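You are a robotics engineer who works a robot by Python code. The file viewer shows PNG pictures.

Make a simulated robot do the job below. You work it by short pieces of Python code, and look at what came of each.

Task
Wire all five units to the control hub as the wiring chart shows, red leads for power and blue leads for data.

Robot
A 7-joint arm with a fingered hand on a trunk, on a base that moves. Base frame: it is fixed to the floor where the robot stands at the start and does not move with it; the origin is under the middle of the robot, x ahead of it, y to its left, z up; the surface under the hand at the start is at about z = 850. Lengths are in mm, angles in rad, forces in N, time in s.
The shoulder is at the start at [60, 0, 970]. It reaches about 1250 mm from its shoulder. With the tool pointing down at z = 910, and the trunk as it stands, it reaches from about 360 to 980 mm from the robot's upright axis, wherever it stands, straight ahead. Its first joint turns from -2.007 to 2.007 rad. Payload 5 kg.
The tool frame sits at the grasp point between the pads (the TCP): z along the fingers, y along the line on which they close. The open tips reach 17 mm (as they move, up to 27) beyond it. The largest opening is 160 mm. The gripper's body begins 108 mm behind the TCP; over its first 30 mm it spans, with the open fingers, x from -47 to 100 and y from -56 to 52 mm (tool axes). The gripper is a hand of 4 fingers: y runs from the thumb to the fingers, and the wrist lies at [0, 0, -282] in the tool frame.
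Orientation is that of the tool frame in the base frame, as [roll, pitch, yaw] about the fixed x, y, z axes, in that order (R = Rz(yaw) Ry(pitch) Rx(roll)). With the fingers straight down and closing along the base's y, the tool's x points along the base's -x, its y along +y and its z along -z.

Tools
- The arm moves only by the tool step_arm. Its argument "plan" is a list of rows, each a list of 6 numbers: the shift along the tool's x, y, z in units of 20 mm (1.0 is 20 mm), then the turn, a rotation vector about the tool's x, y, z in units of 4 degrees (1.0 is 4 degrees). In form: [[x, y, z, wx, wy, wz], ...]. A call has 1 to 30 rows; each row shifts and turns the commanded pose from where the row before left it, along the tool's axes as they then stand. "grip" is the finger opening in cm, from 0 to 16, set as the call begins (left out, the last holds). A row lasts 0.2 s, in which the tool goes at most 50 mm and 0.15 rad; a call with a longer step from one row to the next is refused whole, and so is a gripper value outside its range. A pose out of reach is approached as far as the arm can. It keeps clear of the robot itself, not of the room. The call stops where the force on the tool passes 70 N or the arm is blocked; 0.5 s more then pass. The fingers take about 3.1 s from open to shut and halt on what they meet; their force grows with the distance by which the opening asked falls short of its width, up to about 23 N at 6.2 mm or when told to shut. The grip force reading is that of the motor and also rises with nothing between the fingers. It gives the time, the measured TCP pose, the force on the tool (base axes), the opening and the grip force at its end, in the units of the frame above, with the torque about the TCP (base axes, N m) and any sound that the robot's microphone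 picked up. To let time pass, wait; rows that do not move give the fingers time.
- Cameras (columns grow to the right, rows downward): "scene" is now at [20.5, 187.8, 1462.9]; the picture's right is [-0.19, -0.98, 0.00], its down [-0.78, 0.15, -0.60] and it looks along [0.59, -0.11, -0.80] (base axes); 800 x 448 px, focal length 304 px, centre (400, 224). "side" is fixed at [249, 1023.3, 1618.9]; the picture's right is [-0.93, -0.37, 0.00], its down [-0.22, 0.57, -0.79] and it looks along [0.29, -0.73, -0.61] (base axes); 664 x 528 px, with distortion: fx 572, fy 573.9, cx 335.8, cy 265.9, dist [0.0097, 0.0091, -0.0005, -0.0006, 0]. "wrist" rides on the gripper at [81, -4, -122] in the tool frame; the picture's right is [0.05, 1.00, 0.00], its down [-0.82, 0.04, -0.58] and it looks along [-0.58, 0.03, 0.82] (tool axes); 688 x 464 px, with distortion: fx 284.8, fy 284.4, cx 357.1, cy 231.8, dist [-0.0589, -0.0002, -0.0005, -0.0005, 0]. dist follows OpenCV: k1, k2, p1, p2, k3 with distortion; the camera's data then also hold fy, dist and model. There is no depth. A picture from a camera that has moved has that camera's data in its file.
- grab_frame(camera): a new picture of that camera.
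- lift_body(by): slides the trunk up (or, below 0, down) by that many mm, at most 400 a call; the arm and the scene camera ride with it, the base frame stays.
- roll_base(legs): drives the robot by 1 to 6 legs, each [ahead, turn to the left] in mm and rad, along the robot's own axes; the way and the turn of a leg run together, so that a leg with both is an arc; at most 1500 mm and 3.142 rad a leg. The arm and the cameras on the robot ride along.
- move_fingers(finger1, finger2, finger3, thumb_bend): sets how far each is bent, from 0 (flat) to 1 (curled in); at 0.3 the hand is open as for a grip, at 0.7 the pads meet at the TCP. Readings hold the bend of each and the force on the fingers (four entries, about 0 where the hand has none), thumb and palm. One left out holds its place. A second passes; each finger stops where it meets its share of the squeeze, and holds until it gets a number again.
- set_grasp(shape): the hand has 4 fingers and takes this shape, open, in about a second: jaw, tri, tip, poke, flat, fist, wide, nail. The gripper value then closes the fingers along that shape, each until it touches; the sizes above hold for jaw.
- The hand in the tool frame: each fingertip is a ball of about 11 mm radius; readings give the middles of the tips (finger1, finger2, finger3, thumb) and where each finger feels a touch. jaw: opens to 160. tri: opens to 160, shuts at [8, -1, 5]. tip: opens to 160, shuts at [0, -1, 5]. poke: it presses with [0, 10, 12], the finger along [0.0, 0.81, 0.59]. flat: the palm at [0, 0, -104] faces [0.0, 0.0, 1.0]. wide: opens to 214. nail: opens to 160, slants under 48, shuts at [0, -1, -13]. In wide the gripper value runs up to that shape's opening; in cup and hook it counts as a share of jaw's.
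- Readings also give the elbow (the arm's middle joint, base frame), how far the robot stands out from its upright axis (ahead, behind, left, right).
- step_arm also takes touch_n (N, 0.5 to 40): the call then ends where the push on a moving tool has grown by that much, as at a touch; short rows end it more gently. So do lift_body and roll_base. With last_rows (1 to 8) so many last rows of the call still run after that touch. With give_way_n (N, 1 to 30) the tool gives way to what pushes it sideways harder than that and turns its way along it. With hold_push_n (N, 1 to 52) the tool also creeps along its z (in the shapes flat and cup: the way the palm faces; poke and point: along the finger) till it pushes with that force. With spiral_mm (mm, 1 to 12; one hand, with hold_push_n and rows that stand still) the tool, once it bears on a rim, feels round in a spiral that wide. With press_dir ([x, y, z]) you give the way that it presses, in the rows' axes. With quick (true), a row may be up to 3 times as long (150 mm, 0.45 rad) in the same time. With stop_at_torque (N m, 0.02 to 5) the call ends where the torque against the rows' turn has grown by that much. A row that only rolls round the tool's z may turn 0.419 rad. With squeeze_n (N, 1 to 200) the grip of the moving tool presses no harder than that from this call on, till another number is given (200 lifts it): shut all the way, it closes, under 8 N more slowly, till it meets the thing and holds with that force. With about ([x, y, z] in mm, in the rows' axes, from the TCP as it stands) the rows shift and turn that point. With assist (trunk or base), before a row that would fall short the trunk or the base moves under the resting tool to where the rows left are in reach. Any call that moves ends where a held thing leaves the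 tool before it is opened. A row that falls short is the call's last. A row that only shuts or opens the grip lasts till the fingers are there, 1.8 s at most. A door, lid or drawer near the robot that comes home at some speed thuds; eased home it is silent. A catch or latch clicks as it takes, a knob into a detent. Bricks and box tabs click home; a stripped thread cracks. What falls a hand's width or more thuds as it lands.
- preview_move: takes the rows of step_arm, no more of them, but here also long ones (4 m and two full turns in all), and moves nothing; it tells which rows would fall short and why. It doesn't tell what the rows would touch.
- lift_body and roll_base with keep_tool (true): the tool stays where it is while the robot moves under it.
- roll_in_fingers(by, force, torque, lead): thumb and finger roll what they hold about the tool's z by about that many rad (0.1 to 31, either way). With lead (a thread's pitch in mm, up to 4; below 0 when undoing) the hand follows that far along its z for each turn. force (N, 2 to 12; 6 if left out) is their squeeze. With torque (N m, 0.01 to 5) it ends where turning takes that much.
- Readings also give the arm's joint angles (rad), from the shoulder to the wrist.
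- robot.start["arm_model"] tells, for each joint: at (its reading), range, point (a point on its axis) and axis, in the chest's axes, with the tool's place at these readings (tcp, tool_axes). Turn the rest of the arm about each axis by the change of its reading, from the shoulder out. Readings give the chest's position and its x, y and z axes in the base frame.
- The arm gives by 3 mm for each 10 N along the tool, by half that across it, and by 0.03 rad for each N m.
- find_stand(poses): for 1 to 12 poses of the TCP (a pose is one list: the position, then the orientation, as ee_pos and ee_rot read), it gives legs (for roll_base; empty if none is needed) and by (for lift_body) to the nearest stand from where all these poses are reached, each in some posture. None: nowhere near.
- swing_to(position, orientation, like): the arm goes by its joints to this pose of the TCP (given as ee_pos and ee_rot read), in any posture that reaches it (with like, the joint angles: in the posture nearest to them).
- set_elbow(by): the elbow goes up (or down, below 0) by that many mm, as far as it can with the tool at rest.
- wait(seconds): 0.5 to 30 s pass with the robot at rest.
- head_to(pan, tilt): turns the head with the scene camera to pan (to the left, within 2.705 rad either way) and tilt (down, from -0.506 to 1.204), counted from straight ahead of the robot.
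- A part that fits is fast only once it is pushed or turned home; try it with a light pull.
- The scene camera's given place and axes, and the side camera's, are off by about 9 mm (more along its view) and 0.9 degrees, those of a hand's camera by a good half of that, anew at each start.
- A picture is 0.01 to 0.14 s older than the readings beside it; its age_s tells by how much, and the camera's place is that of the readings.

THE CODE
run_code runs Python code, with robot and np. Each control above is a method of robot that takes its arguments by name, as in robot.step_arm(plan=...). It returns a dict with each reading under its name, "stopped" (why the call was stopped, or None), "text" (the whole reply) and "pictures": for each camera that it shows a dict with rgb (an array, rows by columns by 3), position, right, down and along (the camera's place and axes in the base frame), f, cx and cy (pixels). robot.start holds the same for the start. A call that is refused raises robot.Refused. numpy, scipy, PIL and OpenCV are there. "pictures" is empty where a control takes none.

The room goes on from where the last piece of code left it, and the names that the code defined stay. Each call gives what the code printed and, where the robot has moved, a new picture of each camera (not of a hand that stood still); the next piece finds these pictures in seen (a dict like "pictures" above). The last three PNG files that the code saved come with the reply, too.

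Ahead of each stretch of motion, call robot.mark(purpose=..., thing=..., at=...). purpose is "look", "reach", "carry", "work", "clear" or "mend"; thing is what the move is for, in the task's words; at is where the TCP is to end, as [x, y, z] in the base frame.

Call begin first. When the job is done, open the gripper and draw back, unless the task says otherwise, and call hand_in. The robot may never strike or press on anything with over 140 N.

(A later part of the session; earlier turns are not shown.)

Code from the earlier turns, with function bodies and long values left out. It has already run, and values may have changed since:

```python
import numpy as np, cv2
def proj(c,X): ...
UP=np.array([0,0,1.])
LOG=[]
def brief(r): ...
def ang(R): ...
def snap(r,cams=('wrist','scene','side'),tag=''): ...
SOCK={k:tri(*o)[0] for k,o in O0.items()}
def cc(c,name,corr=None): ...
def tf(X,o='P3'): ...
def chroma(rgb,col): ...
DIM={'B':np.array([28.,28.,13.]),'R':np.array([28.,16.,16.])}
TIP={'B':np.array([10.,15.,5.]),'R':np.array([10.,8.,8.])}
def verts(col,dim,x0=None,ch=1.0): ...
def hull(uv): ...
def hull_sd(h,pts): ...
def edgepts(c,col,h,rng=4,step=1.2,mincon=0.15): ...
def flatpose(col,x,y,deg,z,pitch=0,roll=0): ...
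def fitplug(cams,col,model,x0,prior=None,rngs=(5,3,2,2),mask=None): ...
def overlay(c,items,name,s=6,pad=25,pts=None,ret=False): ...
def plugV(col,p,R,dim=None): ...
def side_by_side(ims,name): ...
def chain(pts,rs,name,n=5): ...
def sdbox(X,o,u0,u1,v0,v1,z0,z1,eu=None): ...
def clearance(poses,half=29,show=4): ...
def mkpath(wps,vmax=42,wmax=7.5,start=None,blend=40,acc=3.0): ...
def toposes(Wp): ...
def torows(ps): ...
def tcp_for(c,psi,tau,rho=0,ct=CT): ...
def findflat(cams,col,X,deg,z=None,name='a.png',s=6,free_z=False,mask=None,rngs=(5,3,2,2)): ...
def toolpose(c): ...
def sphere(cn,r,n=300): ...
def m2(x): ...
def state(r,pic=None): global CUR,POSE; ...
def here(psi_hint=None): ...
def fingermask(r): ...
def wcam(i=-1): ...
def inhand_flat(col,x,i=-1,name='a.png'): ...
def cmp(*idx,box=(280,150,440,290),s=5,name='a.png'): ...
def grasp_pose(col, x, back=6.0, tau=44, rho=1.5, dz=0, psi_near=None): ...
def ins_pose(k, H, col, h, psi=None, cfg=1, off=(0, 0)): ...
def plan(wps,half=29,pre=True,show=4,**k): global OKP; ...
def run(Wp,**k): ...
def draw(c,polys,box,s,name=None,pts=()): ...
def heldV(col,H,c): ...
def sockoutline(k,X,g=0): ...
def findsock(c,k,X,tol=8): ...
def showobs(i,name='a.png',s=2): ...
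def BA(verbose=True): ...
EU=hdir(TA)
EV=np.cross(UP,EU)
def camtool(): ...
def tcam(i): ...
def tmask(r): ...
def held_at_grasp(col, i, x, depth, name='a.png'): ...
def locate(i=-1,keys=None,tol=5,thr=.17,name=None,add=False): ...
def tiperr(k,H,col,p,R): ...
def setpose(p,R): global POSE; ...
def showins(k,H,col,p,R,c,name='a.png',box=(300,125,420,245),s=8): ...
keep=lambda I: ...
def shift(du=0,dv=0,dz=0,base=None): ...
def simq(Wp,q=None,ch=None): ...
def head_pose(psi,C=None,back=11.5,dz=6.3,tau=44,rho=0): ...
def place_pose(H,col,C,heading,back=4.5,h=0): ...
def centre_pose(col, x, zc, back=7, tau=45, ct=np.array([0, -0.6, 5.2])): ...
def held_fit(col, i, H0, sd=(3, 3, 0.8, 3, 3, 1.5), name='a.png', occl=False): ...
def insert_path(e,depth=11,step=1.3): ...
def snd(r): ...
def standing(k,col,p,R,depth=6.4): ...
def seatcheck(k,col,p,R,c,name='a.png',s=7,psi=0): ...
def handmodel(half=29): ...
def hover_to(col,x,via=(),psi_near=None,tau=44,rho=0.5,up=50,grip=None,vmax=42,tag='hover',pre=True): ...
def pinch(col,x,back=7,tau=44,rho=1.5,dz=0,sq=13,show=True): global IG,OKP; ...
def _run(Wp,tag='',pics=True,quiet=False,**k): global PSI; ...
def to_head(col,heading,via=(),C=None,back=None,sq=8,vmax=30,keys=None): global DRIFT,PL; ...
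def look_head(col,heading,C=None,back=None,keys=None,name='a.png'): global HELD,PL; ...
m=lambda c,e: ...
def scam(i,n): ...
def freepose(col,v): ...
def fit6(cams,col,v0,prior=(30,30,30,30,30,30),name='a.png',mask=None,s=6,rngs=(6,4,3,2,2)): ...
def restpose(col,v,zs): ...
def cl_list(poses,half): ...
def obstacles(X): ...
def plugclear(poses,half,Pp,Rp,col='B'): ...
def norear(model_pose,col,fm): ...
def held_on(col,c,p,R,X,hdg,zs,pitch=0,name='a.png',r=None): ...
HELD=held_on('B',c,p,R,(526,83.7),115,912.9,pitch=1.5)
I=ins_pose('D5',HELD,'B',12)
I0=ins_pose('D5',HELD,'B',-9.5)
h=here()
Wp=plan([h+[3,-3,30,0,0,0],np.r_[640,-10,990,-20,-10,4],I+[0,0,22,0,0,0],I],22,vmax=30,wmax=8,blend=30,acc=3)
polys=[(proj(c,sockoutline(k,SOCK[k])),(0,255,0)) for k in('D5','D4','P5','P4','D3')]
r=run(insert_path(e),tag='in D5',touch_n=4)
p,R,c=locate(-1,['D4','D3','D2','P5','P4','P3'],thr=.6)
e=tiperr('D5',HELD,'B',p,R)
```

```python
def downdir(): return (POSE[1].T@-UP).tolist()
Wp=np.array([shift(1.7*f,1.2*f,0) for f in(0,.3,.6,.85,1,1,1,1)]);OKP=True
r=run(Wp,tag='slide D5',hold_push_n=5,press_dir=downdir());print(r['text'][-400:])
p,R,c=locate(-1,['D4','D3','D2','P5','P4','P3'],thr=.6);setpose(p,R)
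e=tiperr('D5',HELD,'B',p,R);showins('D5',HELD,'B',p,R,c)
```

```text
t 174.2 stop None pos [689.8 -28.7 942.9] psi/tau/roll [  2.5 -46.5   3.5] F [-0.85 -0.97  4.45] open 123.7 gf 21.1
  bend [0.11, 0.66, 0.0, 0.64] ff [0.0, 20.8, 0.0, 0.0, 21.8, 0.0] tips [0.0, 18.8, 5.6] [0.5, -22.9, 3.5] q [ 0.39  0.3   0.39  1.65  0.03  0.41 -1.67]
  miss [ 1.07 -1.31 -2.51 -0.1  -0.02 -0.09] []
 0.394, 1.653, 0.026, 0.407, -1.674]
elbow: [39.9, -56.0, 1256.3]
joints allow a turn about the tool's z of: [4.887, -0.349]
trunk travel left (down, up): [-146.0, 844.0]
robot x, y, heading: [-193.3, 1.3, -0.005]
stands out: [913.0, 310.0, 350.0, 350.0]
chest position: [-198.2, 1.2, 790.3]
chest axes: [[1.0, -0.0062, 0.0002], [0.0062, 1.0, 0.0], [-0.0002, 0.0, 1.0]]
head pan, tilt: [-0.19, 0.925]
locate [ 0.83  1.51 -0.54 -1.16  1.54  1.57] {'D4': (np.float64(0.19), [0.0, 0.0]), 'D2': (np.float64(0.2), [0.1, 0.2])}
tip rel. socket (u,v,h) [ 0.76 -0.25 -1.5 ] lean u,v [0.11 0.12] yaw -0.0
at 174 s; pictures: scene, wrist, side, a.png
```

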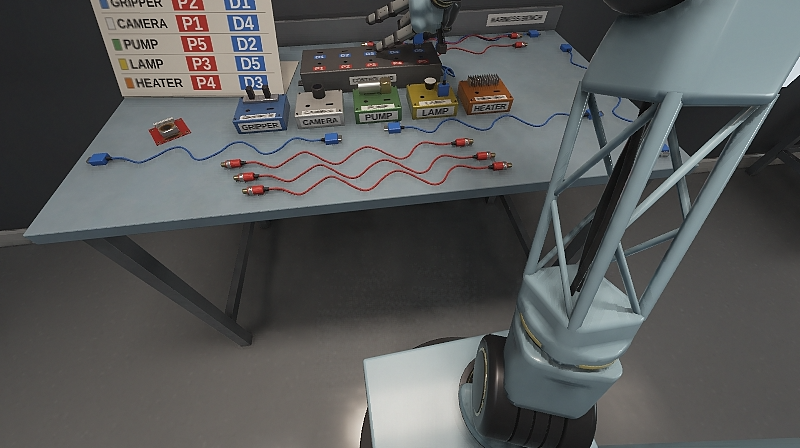

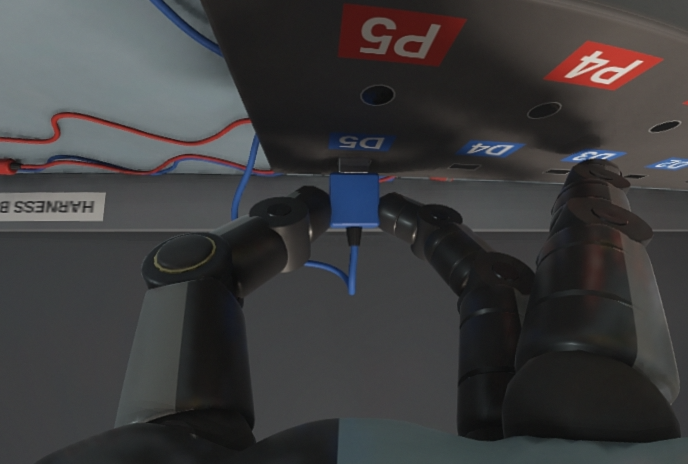

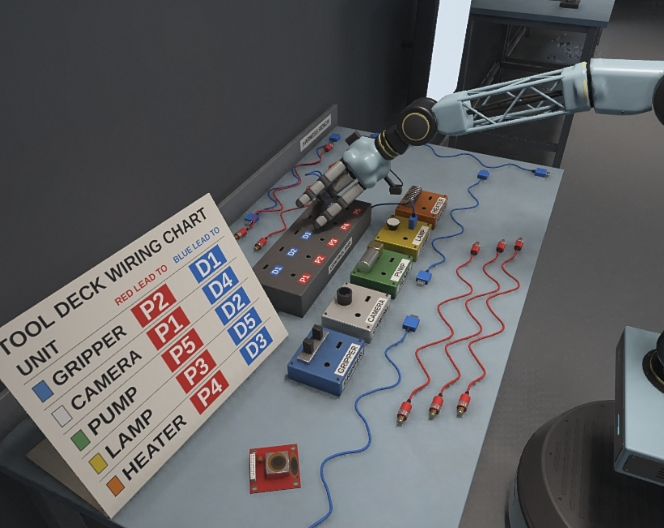

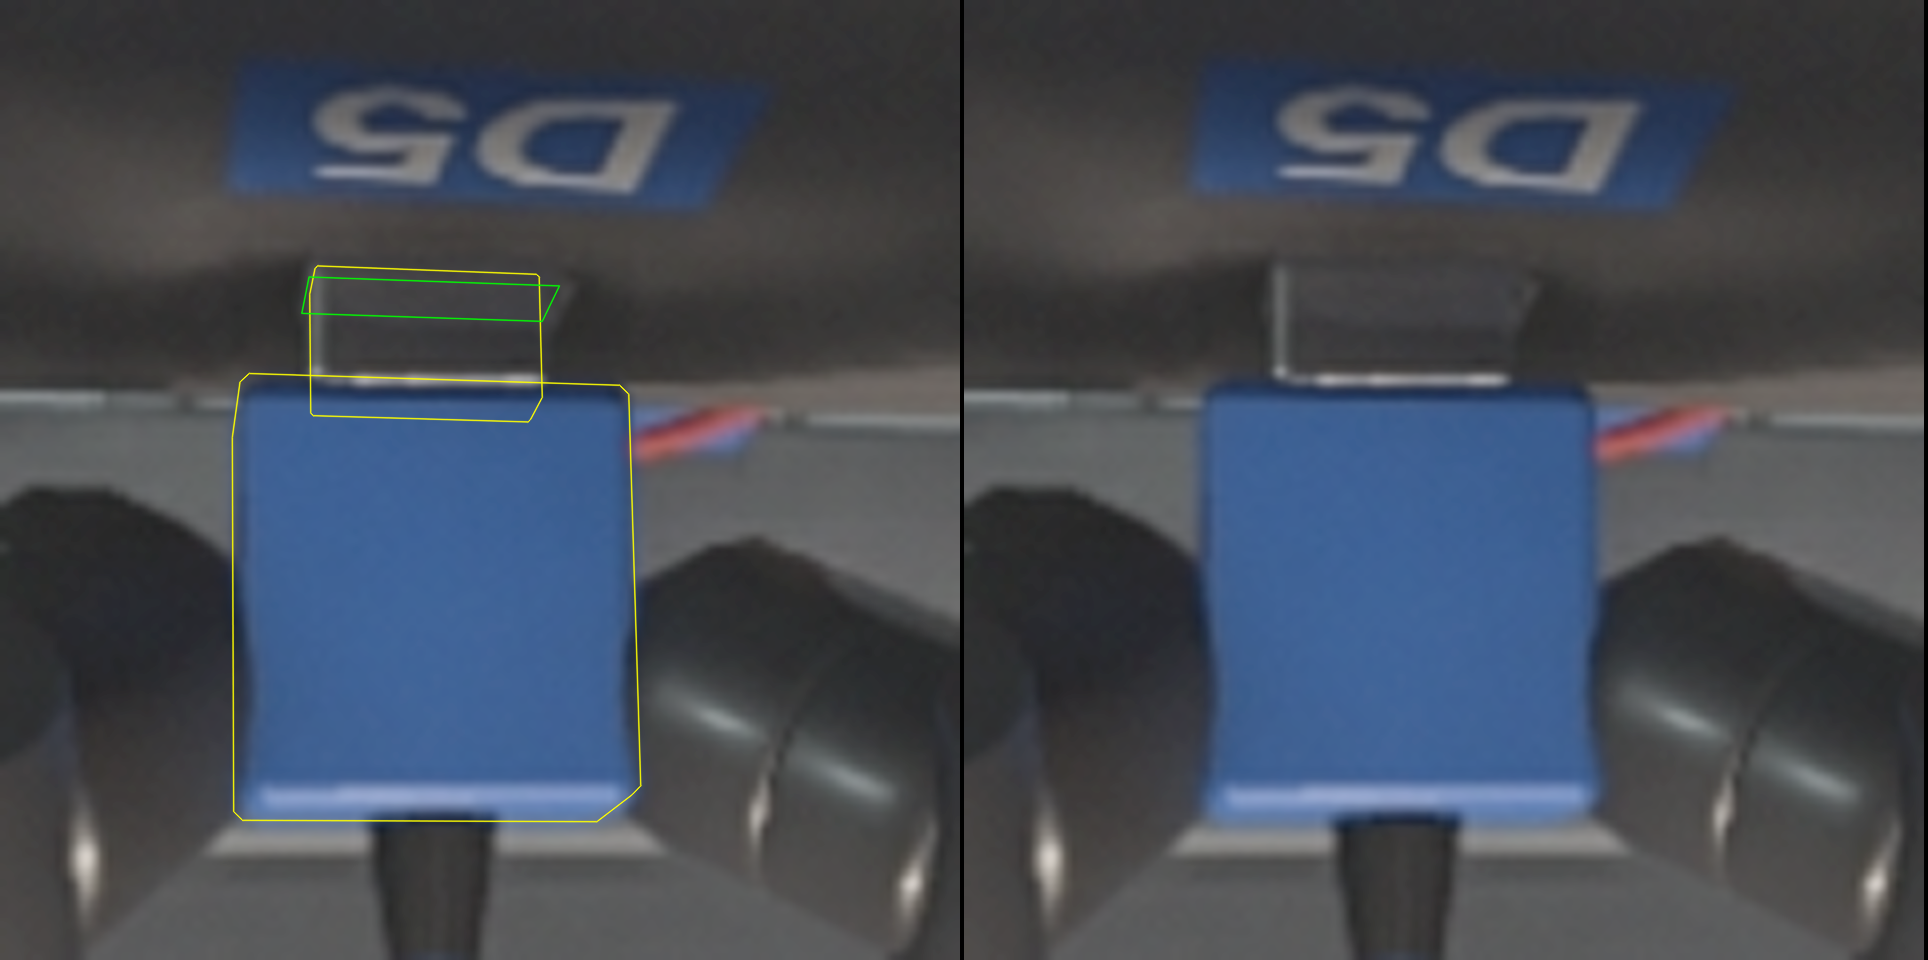

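```python
def tipray(k,H,col,p,R,c,hh=0):
    # slide the modelled plug along the camera ray until its tip is at height hh over the socket
    a=R@H[1][:,0];t=p+R@H[0]+a*(DIM[col][0]/2+TIP[col][0]);near=t-TIP[col][2]/2*np.sign((t-c['position'])@EU)*EU
    d=near-c['position'];s=(SOCK[k][2]+hh-c['position'][2])/d[2];t2=t+(s-1)*d-SOCK[k]
    print('if touching: u,v',np.round([t2@EU,t2@EV],2),'shift along ray %.2f'%((s-1)*np.linalg.norm(d)));return np.array([t2@EU,t2@EV]),R.T@((s-1)*d)
for i in(-2,-1):
    p,R,c=locate(i,['D4','D3','D2','P5','P4','P3'],thr=.6);tipray('D5',HELD,'B',p,R,c)
    g=LOG[i]['wrist']['rgb'].astype(float).mean(2)
    print(np.round(g[152:166,343:366].mean(1),1))
ims=[]
for i in(-3,-2,-1):
    a=LOG[i]['wrist']['rgb'][130:180,325:390].astype(float);a=np.clip((a-20)*3.2,0,255).astype(np.uint8);ims.append(cv2.resize(a,None,fx=10,fy=10,interpolation=cv2.INTER_CUBIC))
side_by_side(ims,'a.png')
```

```text
locate [ 0.04  1.24 -0.09 -1.21  0.49  0.73] {'D4': (np.float64(0.17), [-0.0, 0.1]), 'D2': (np.float64(0.23), [0.1, 0.1]), 'P3': (np.float64(0.09), [-0.0, -0.0])}
if touching: u,v [-3.52 -1.44] shift along ray -2.00
[43.9 42.4 41.  41.6 40.9 38.8 38.2 39.3 40.8 41.5 41.6 41.9 40.9 37.8]
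locate [ 0.83  1.51 -0.54 -1.16  1.54  1.57] {'D4': (np.float64(0.19), [0.0, 0.0]), 'D2': (np.float64(0.2), [0.1, 0.2])}
if touching: u,v [-2.86 -0.74] shift along ray -3.96
[45.1 43.6 41.8 42.5 41.8 39.4 41.1 43.7 44.4 43.  42.9 43.1 42.3 39.1]
at 174 s; pictures: a.png
```

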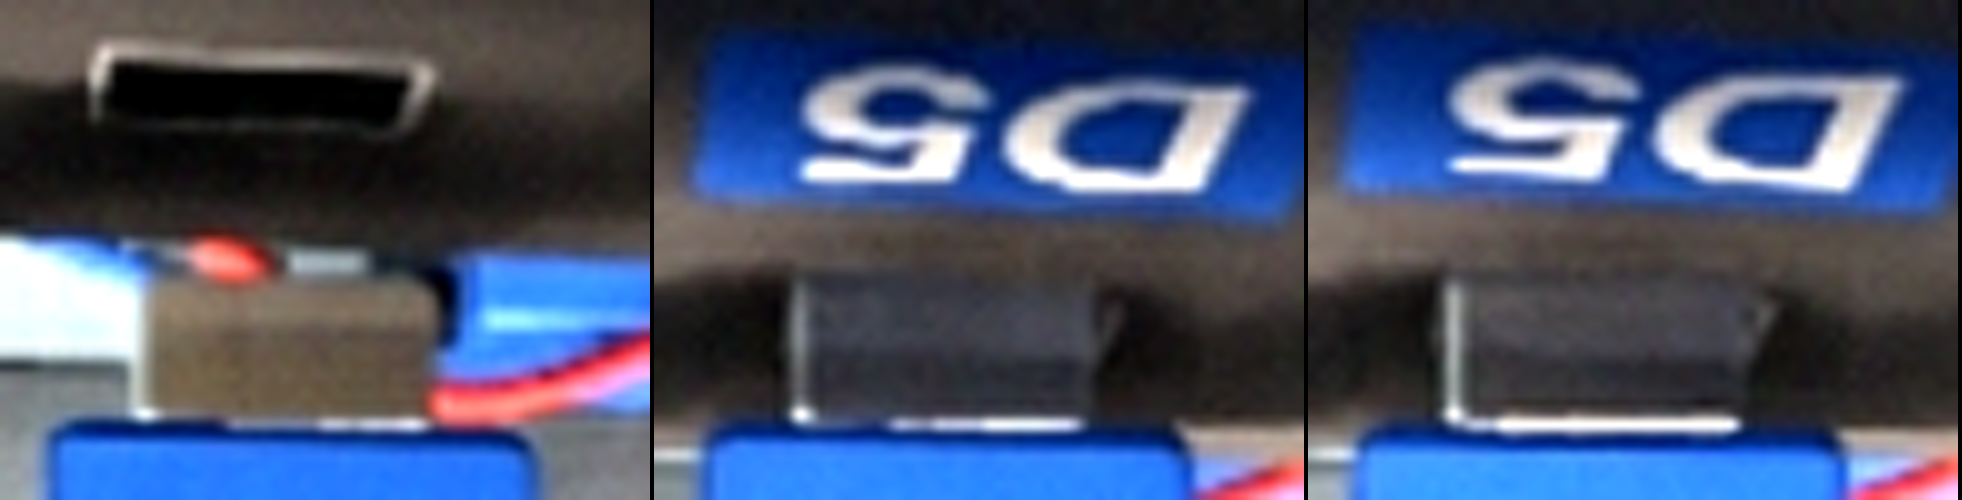

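```python
OKP=True;b=here()
r=run(np.array([b,shift(.3,0,2.5,b),shift(2,.4,3.8,b),shift(3.2,.6,3.5,b)]),pics=False,quiet=True)
b=here()
r=run(np.array([b]+[shift(0,0,-1.3*k,b) for k in range(1,11)]),tag='in D5',touch_n=4)
p,R,c=locate(-1,['D4','D3','D2','P5','P4','P3'],thr=.6);setpose(p,R)
e=tiperr('D5',HELD,'B',p,R);tipray('D5',HELD,'B',p,R,c);showins('D5',HELD,'B',p,R,c)
```

```text
t 176.7 stop stopped in row 6: the force on the tool changed by as much as was asked; the commanded pose now lies on the row's line, as far along as the tool got pos [693.  -29.1 940.2] psi/tau/roll [  2.6 -46.5   3.6] F [-1.3  0.4  1.1] open 123.7 gf 20.6
  bend [0.11, 0.66, 0.0, 0.64] ff [0.1, 21.0, 0.0, 0.1, 21.0, 0.1] tips [0.0, 18.8, 5.6] [0.5, -22.9, 3.5] q [ 0.39  0.31  0.39  1.64  0.02  0.41 -1.67]
  miss [-0.35 -0.92 11.01  0.13 -0.16 -0.04] []
locate [-0.19 -0.57 -0.68 -0.36 -0.59  1.24] {'D4': (np.float64(0.25), [-0.3, 0.3]), 'D2': (np.float64(0.19), [0.0, 0.1]), 'P5': (np.float64(0.18), [0.0, -0.2])}
tip rel. socket (u,v,h) [ 3.77  0.45 -2.69] lean u,v [0.09 0.2 ] yaw -0.0
if touching: u,v [-2.74 -0.44] shift along ray -7.10
at 177 s; pictures: scene, wrist, side, a.png
```

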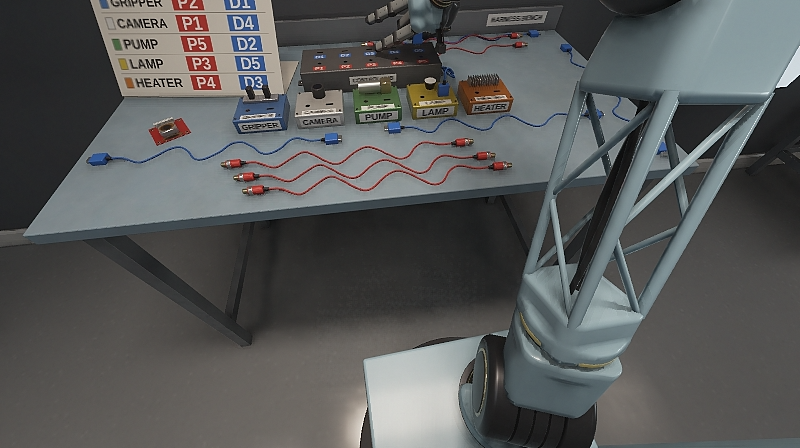

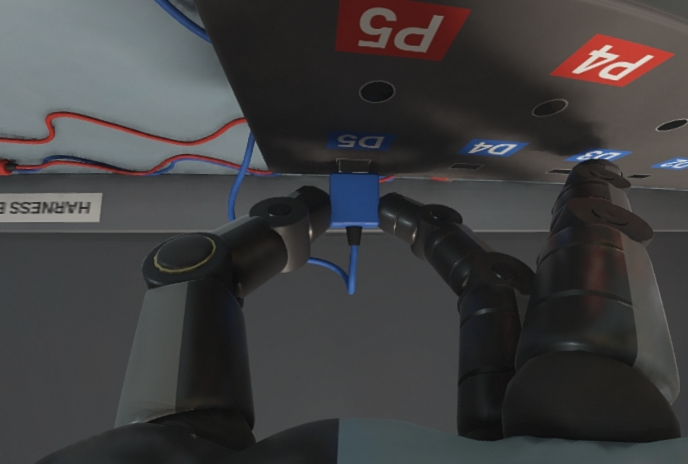

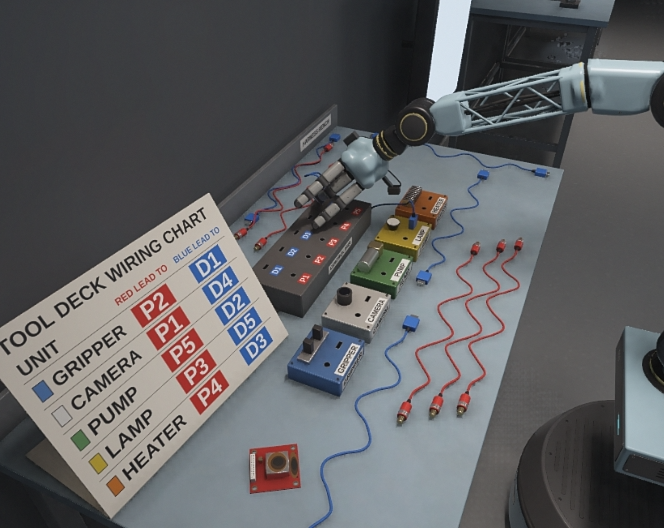

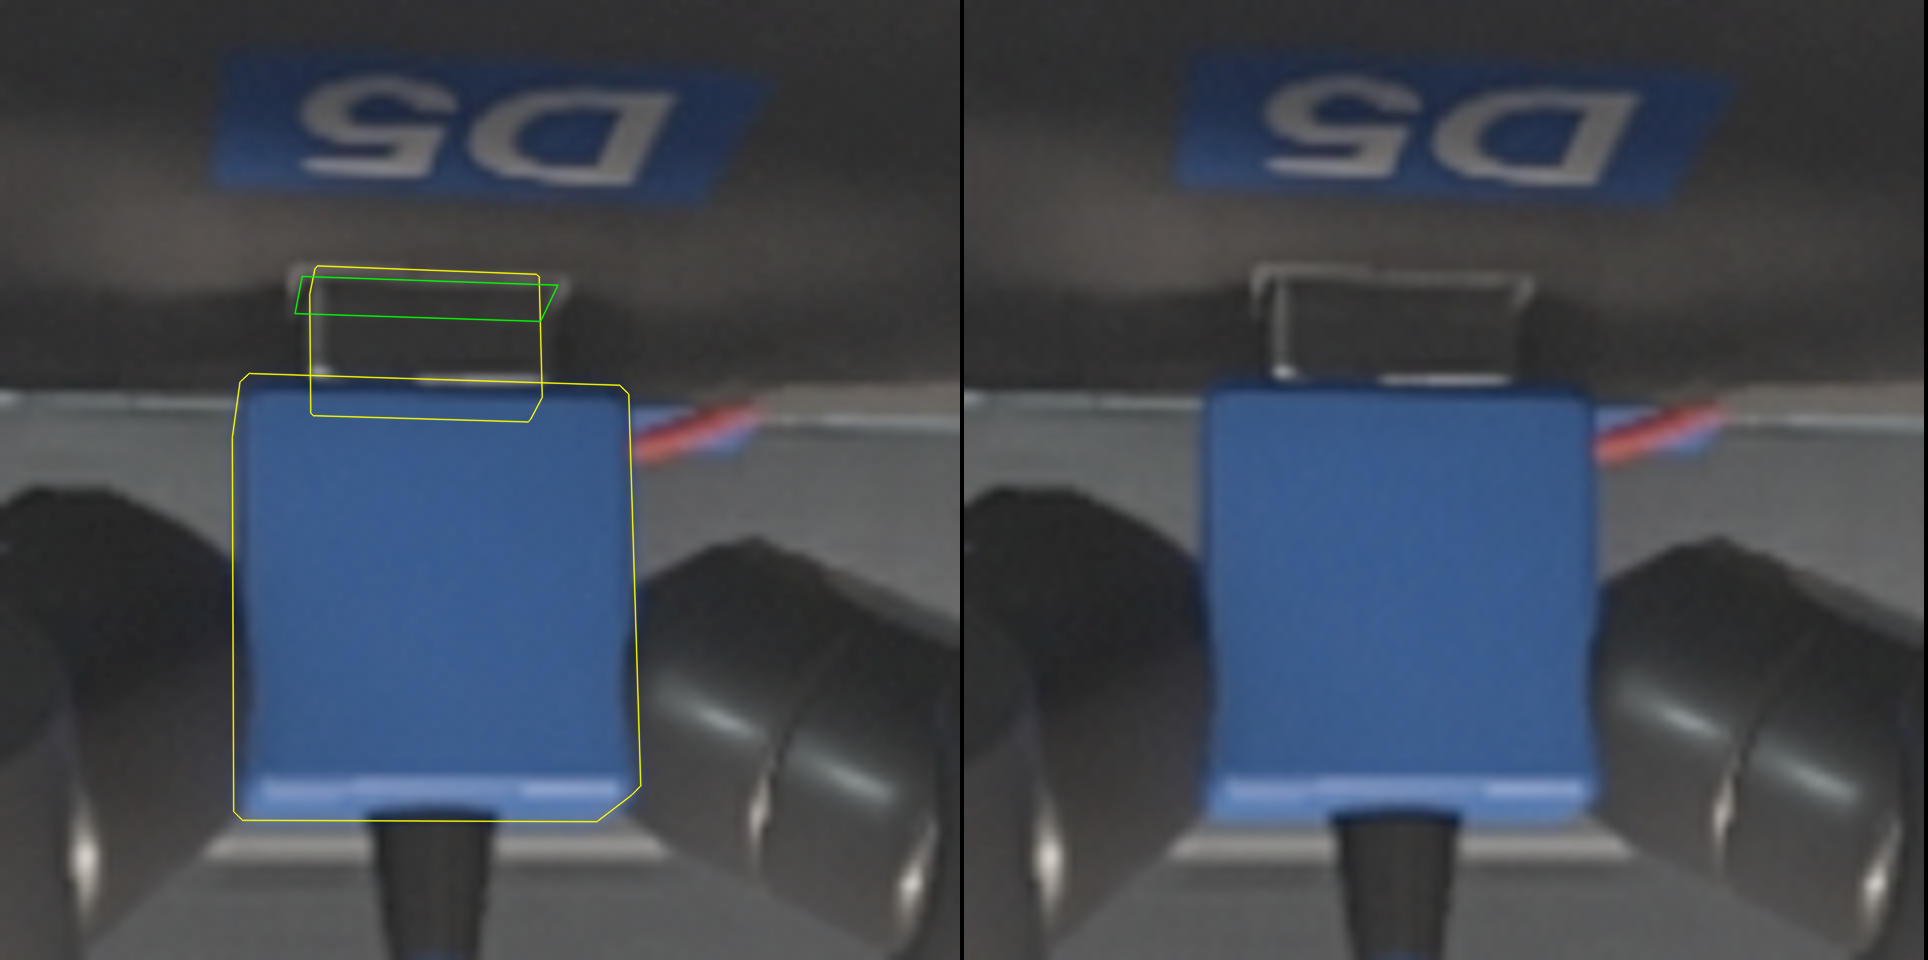

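```python
Wp=np.array([shift(-1.3*f,-.2*f,0) for f in(0,.5,1,1,1,1,1,1)]);OKP=True
r=run(Wp,tag='push D5',hold_push_n=7,press_dir=downdir())
p,R,c=locate(-1,['D4','D3','D2','P5','P4','P3'],thr=.6);setpose(p,R)
e=tiperr('D5',HELD,'B',p,R);showins('D5',HELD,'B',p,R,c)
```

```text
t 178.3 stop None pos [690.6 -29.1 939.8] psi/tau/roll [  2.6 -46.8   3.5] F [ 1.08 -0.74  5.87] open 123.8 gf 21.5
  bend [0.11, 0.66, 0.0, 0.64] ff [0.1, 21.1, 0.0, 0.0, 21.8, 0.0] tips [0.0, 18.8, 5.6] [0.5, -22.9, 3.5] q [ 0.39  0.3   0.39  1.65  0.02  0.4  -1.67]
  miss [ 0.65  0.57 -1.27  0.05 -0.26  0.03] []
locate [-0.55 -0.16 -0.62  0.02  0.46 -0.71] {'D4': (np.float64(0.16), [-0.2, 0.2]), 'D2': (np.float64(0.23), [0.3, -0.3]), 'P5': (np.float64(0.26), [0.1, -0.1])}
tip rel. socket (u,v,h) [ 2.66  0.31 -4.03] lean u,v [0.35 0.22] yaw 0.0
at 178 s; pictures: scene, wrist, side, a.png
```

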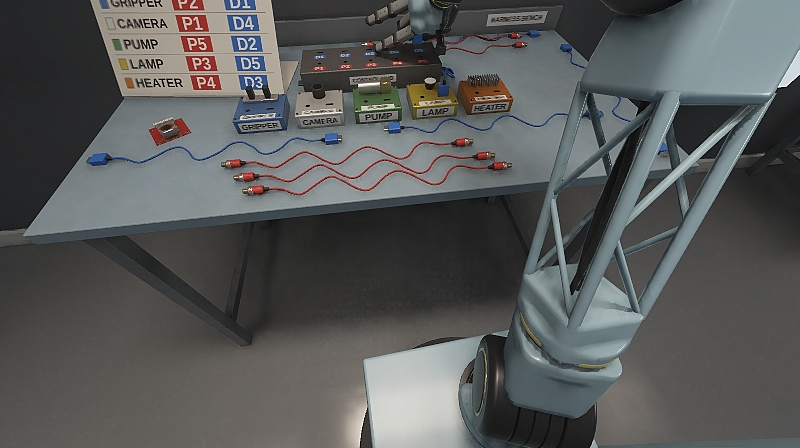

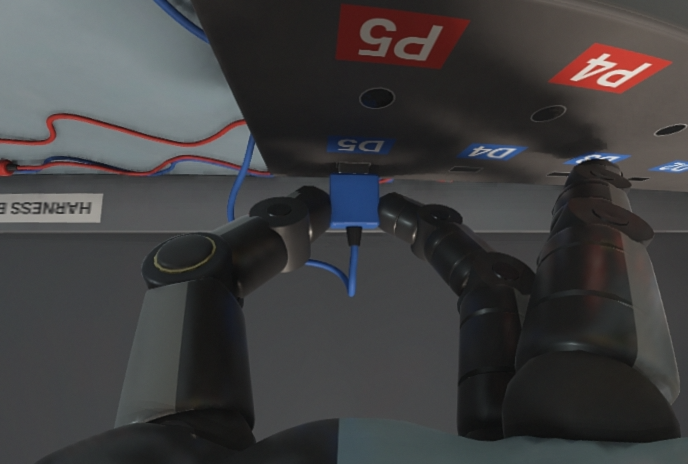

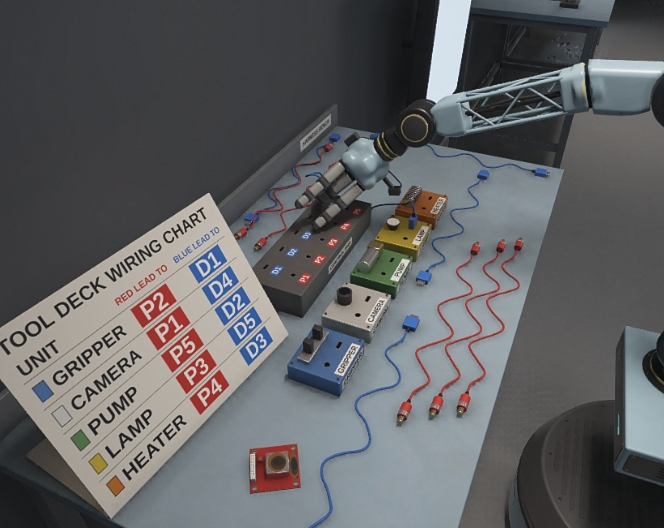

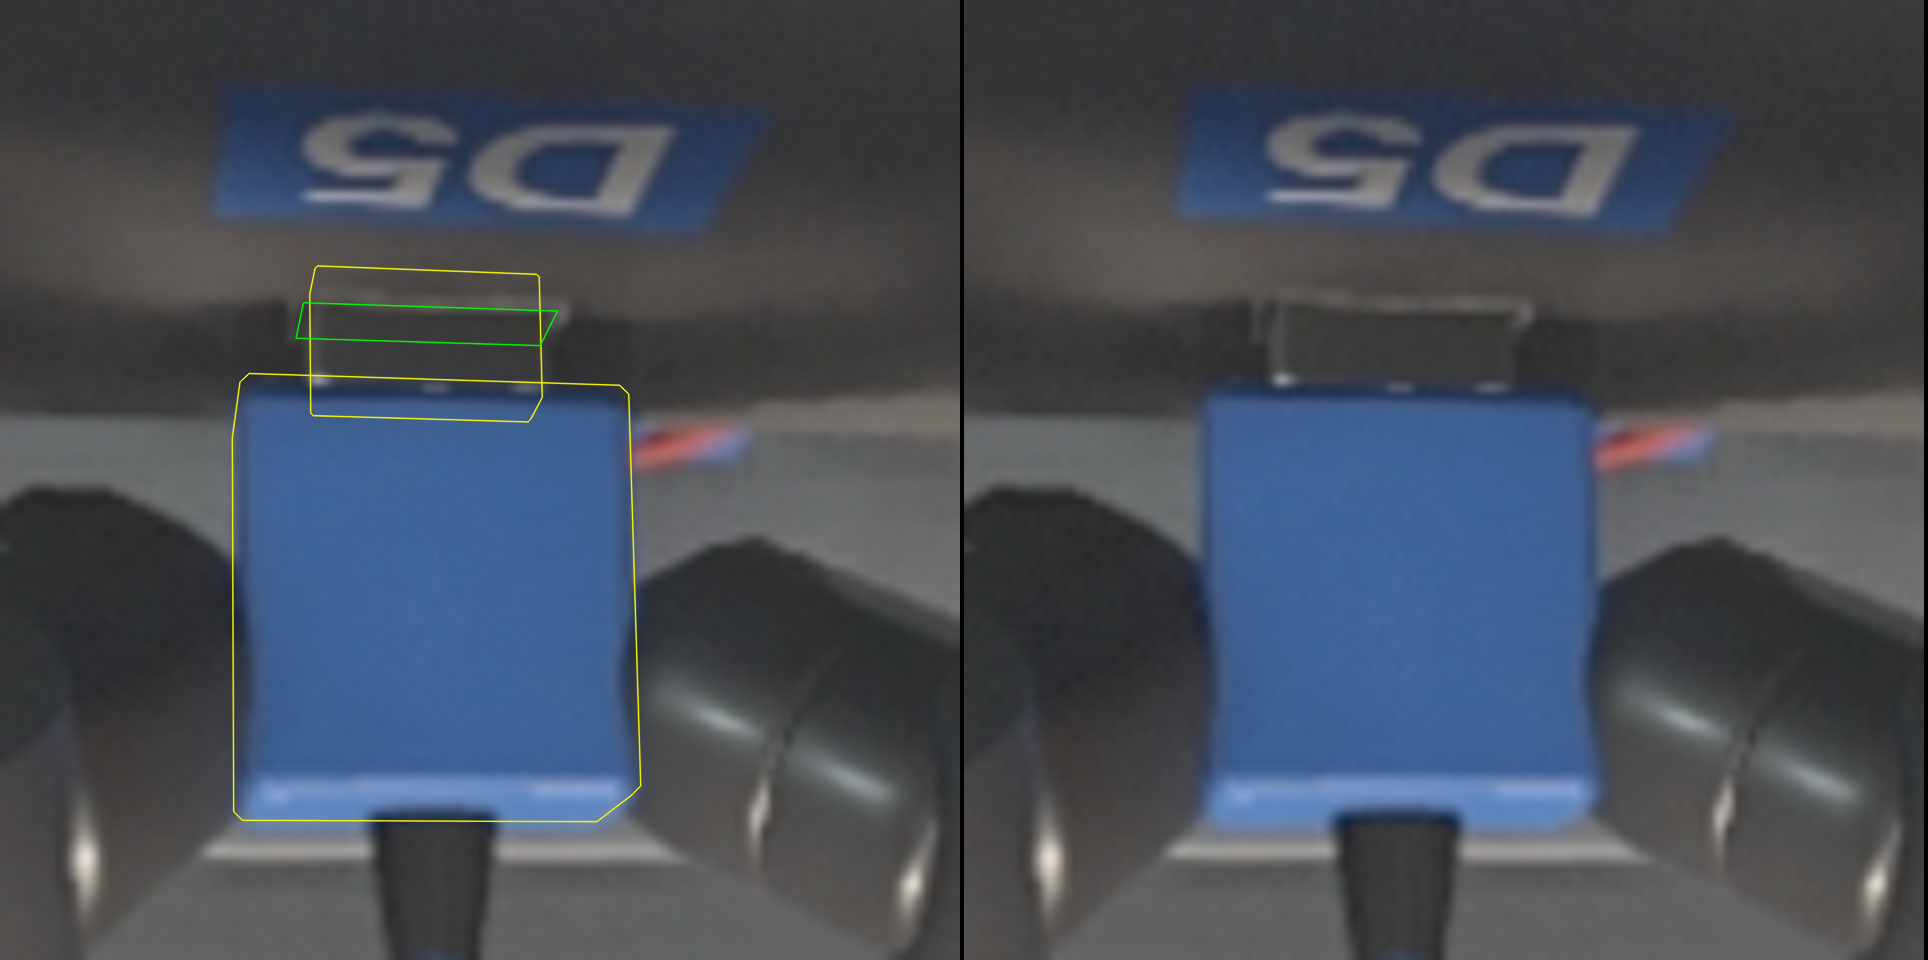

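```python
r=state(robot.move_fingers(finger1=0));print(r['bend'],r['finger forces'])
r=state(robot.step_arm(plan=[[0]*6]*7,hold_push_n=20,press_dir=downdir()));brief(r);print(snd(r),r.get('touch'))
snap(r,tag='home D5')
p,R,c=locate(-1,['D4','D3','D2','P5','P4','P3'],thr=.6);setpose(p,R)
e=tiperr('D5',HELD,'B',p,R);showins('D5',HELD,'B',p,R,c)
```

```text
[0.09, 0.66, 0.0, 0.64] [0.1, 21.1, 0.0, 0.1, 21.7, 0.0]
t 180.8 stop None pos [690.3 -28.  931.6] psi/tau/roll [  2.6 -47.2   3.5] F [ 1.02 -0.73 12.63] open 128.1 gf 23.7
  bend [0.08, 0.66, 0.0, 0.64] ff [0.1, 23.4, 0.0, 0.1, 23.9, 0.1] tips [0.0, 18.8, 5.6] [0.5, -22.9, 3.5] q [ 0.39  0.31  0.39  1.67  0.02  0.37 -1.67]
[] [None, [0.2, 11.6, 5.3], None, [-0.8, -14.0, 4.1]]
locate [-0.08  0.91 -1.13 -0.15  2.02 -0.57] {'D4': (np.float64(0.19), [-0.8, 0.1]), 'D3': (np.float64(0.21), [1.8, -0.2]), 'P5': (np.float64(0.23), [0.0, 0.1])}
tip rel. socket (u,v,h) [  1.64  -0.04 -10.58] lean u,v [0.72 0.03] yaw 0.0
at 181 s; pictures: scene, wrist, side, a.png
```

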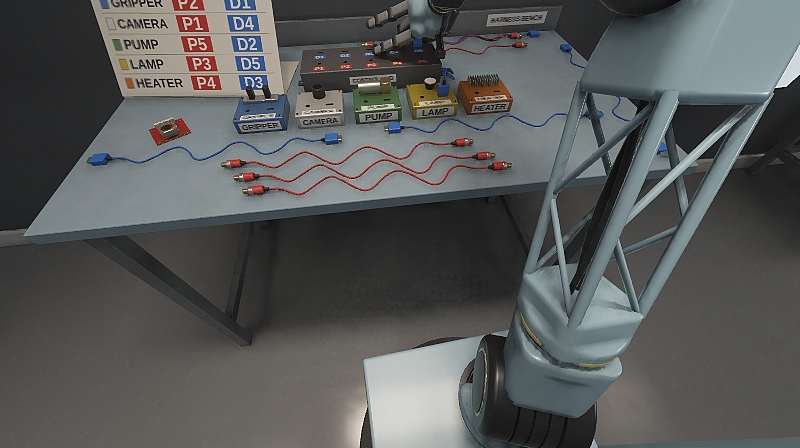

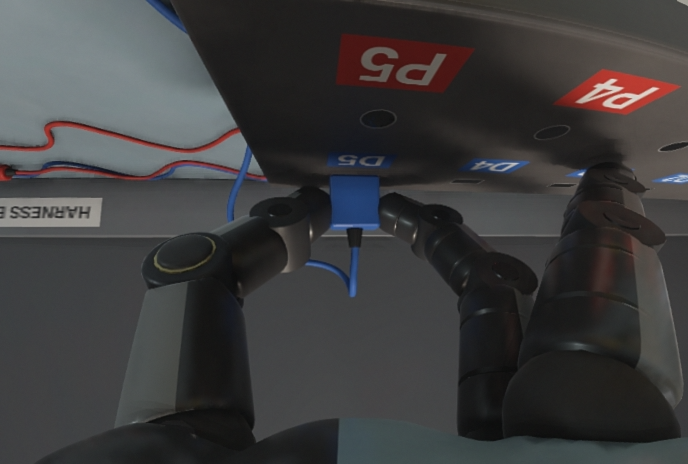

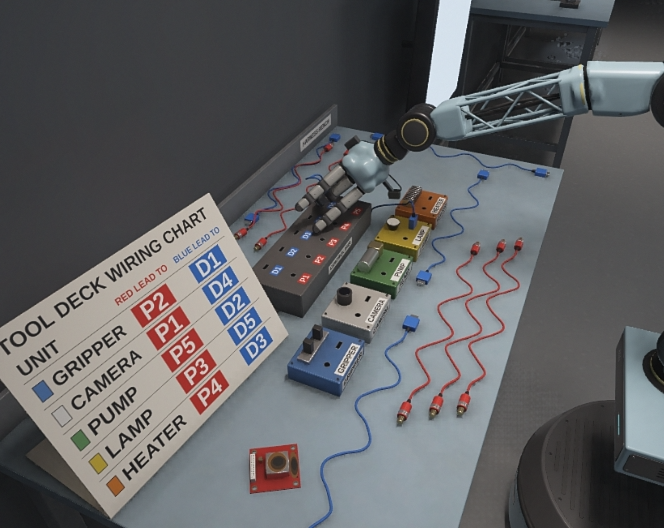

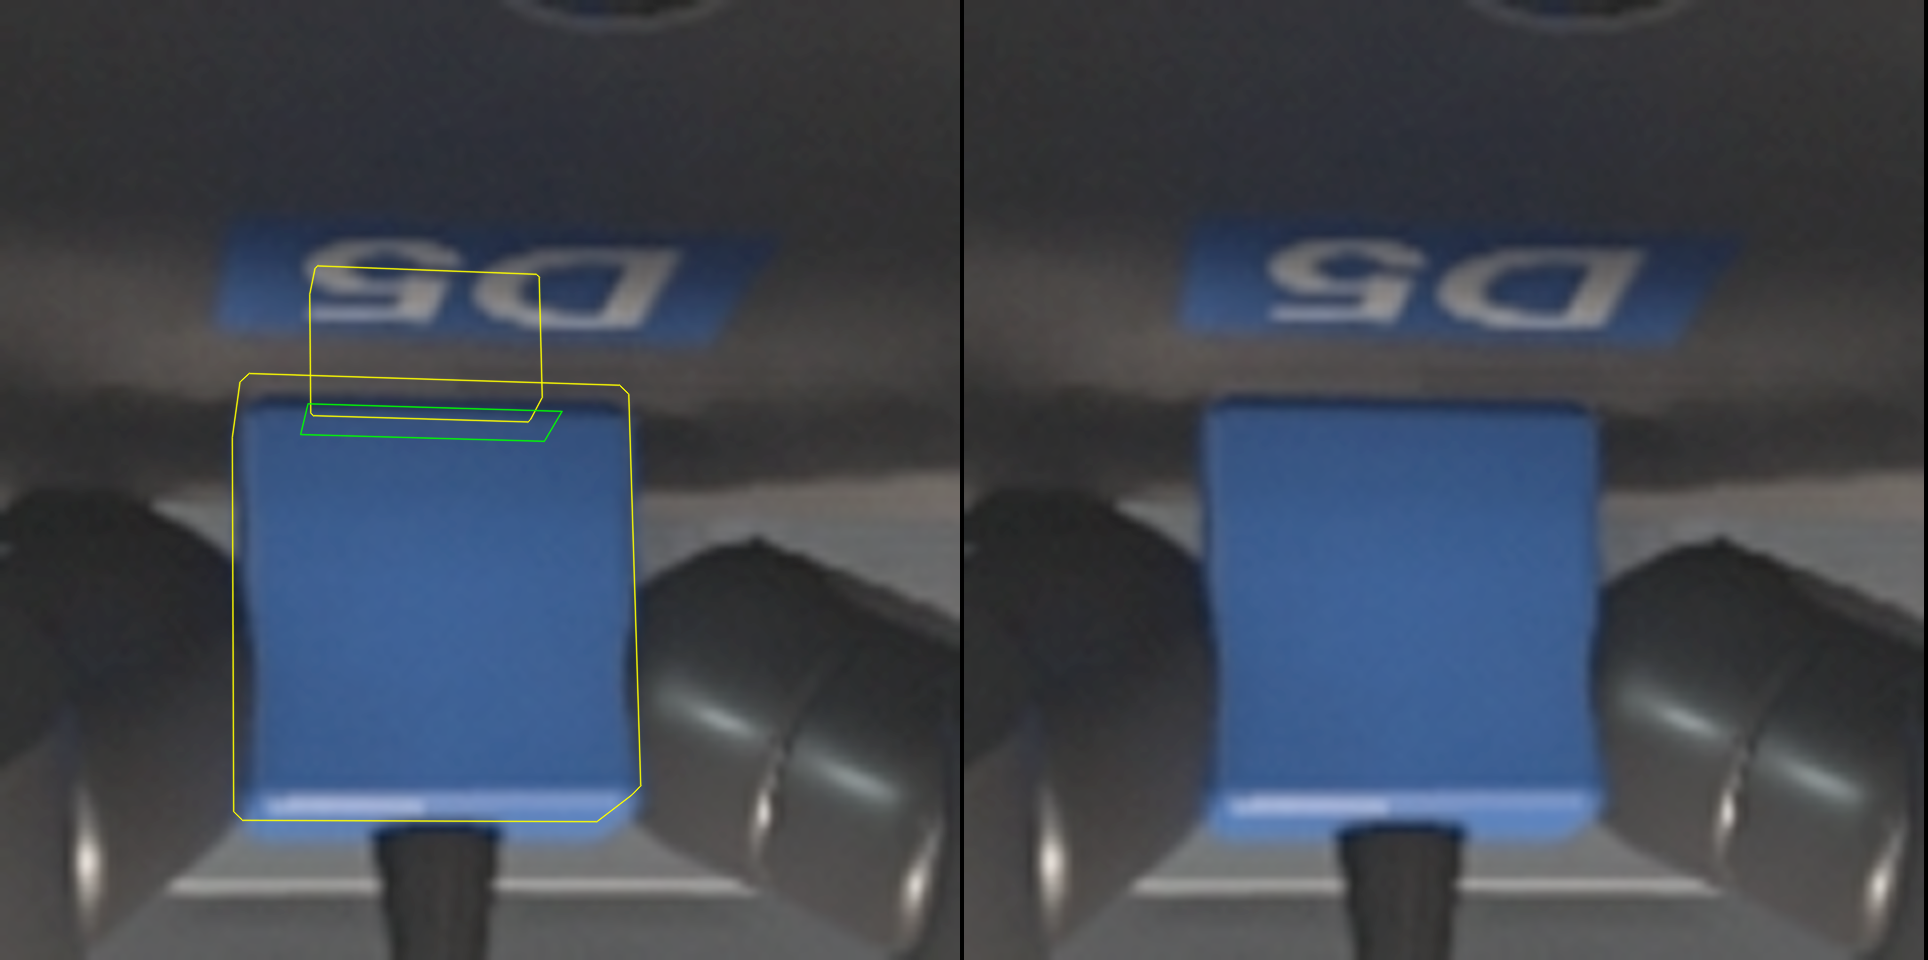

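```python
print(CUR['force'])
r=state(robot.step_arm(plan=[[0]*6]*4,hold_push_n=22,press_dir=downdir()));brief(r);print(r['force'],snd(r),r.get('touch'))
snap(r,cams=('wrist',),tag='home D5 b')
p,R,c=locate(-1,['D4','D2','P5','P4','P3'],thr=.6);setpose(p,R)
e=tiperr('D5',HELD,'B',p,R);cmp(-2,-1,box=(300,125,420,245),s=8)
seatcheck('D5','B',p,R,c,name='b.png')
```

```text
[3.0, -0.7, 20.0]
t 181.8 stop None pos [690.2 -28.  931.5] psi/tau/roll [  2.6 -47.3   3.4] F [ 2.78 -0.98 20.83] open 128.1 gf 24.5
  bend [0.08, 0.66, 0.0, 0.64] ff [0.0, 23.6, 0.0, 0.0, 24.3, 0.0] tips [0.3, 19.8, 5.5] [0.5, -22.9, 3.5] q [ 0.39  0.31  0.39  1.67  0.02  0.37 -1.67]
[3.4, -1.8, 22.0] [] [None, [0.5, 11.8, 4.1], None, [0.1, -13.7, 4.4]]
locate [ 0.4  -0.22 -0.56 -0.32  0.4   0.52] {'D4': (np.float64(0.19), [0.1, 0.2]), 'P5': (np.float64(0.25), [-0.0, -0.2])}
tip rel. socket (u,v,h) [  2.8    0.16 -11.35] lean u,v [0.79 0.12] yaw -0.0
seat D5 v,h,lean [-0.27 -0.19  1.13] err 0.72
at 182 s; pictures: scene, wrist, side, a.png, b.png
```

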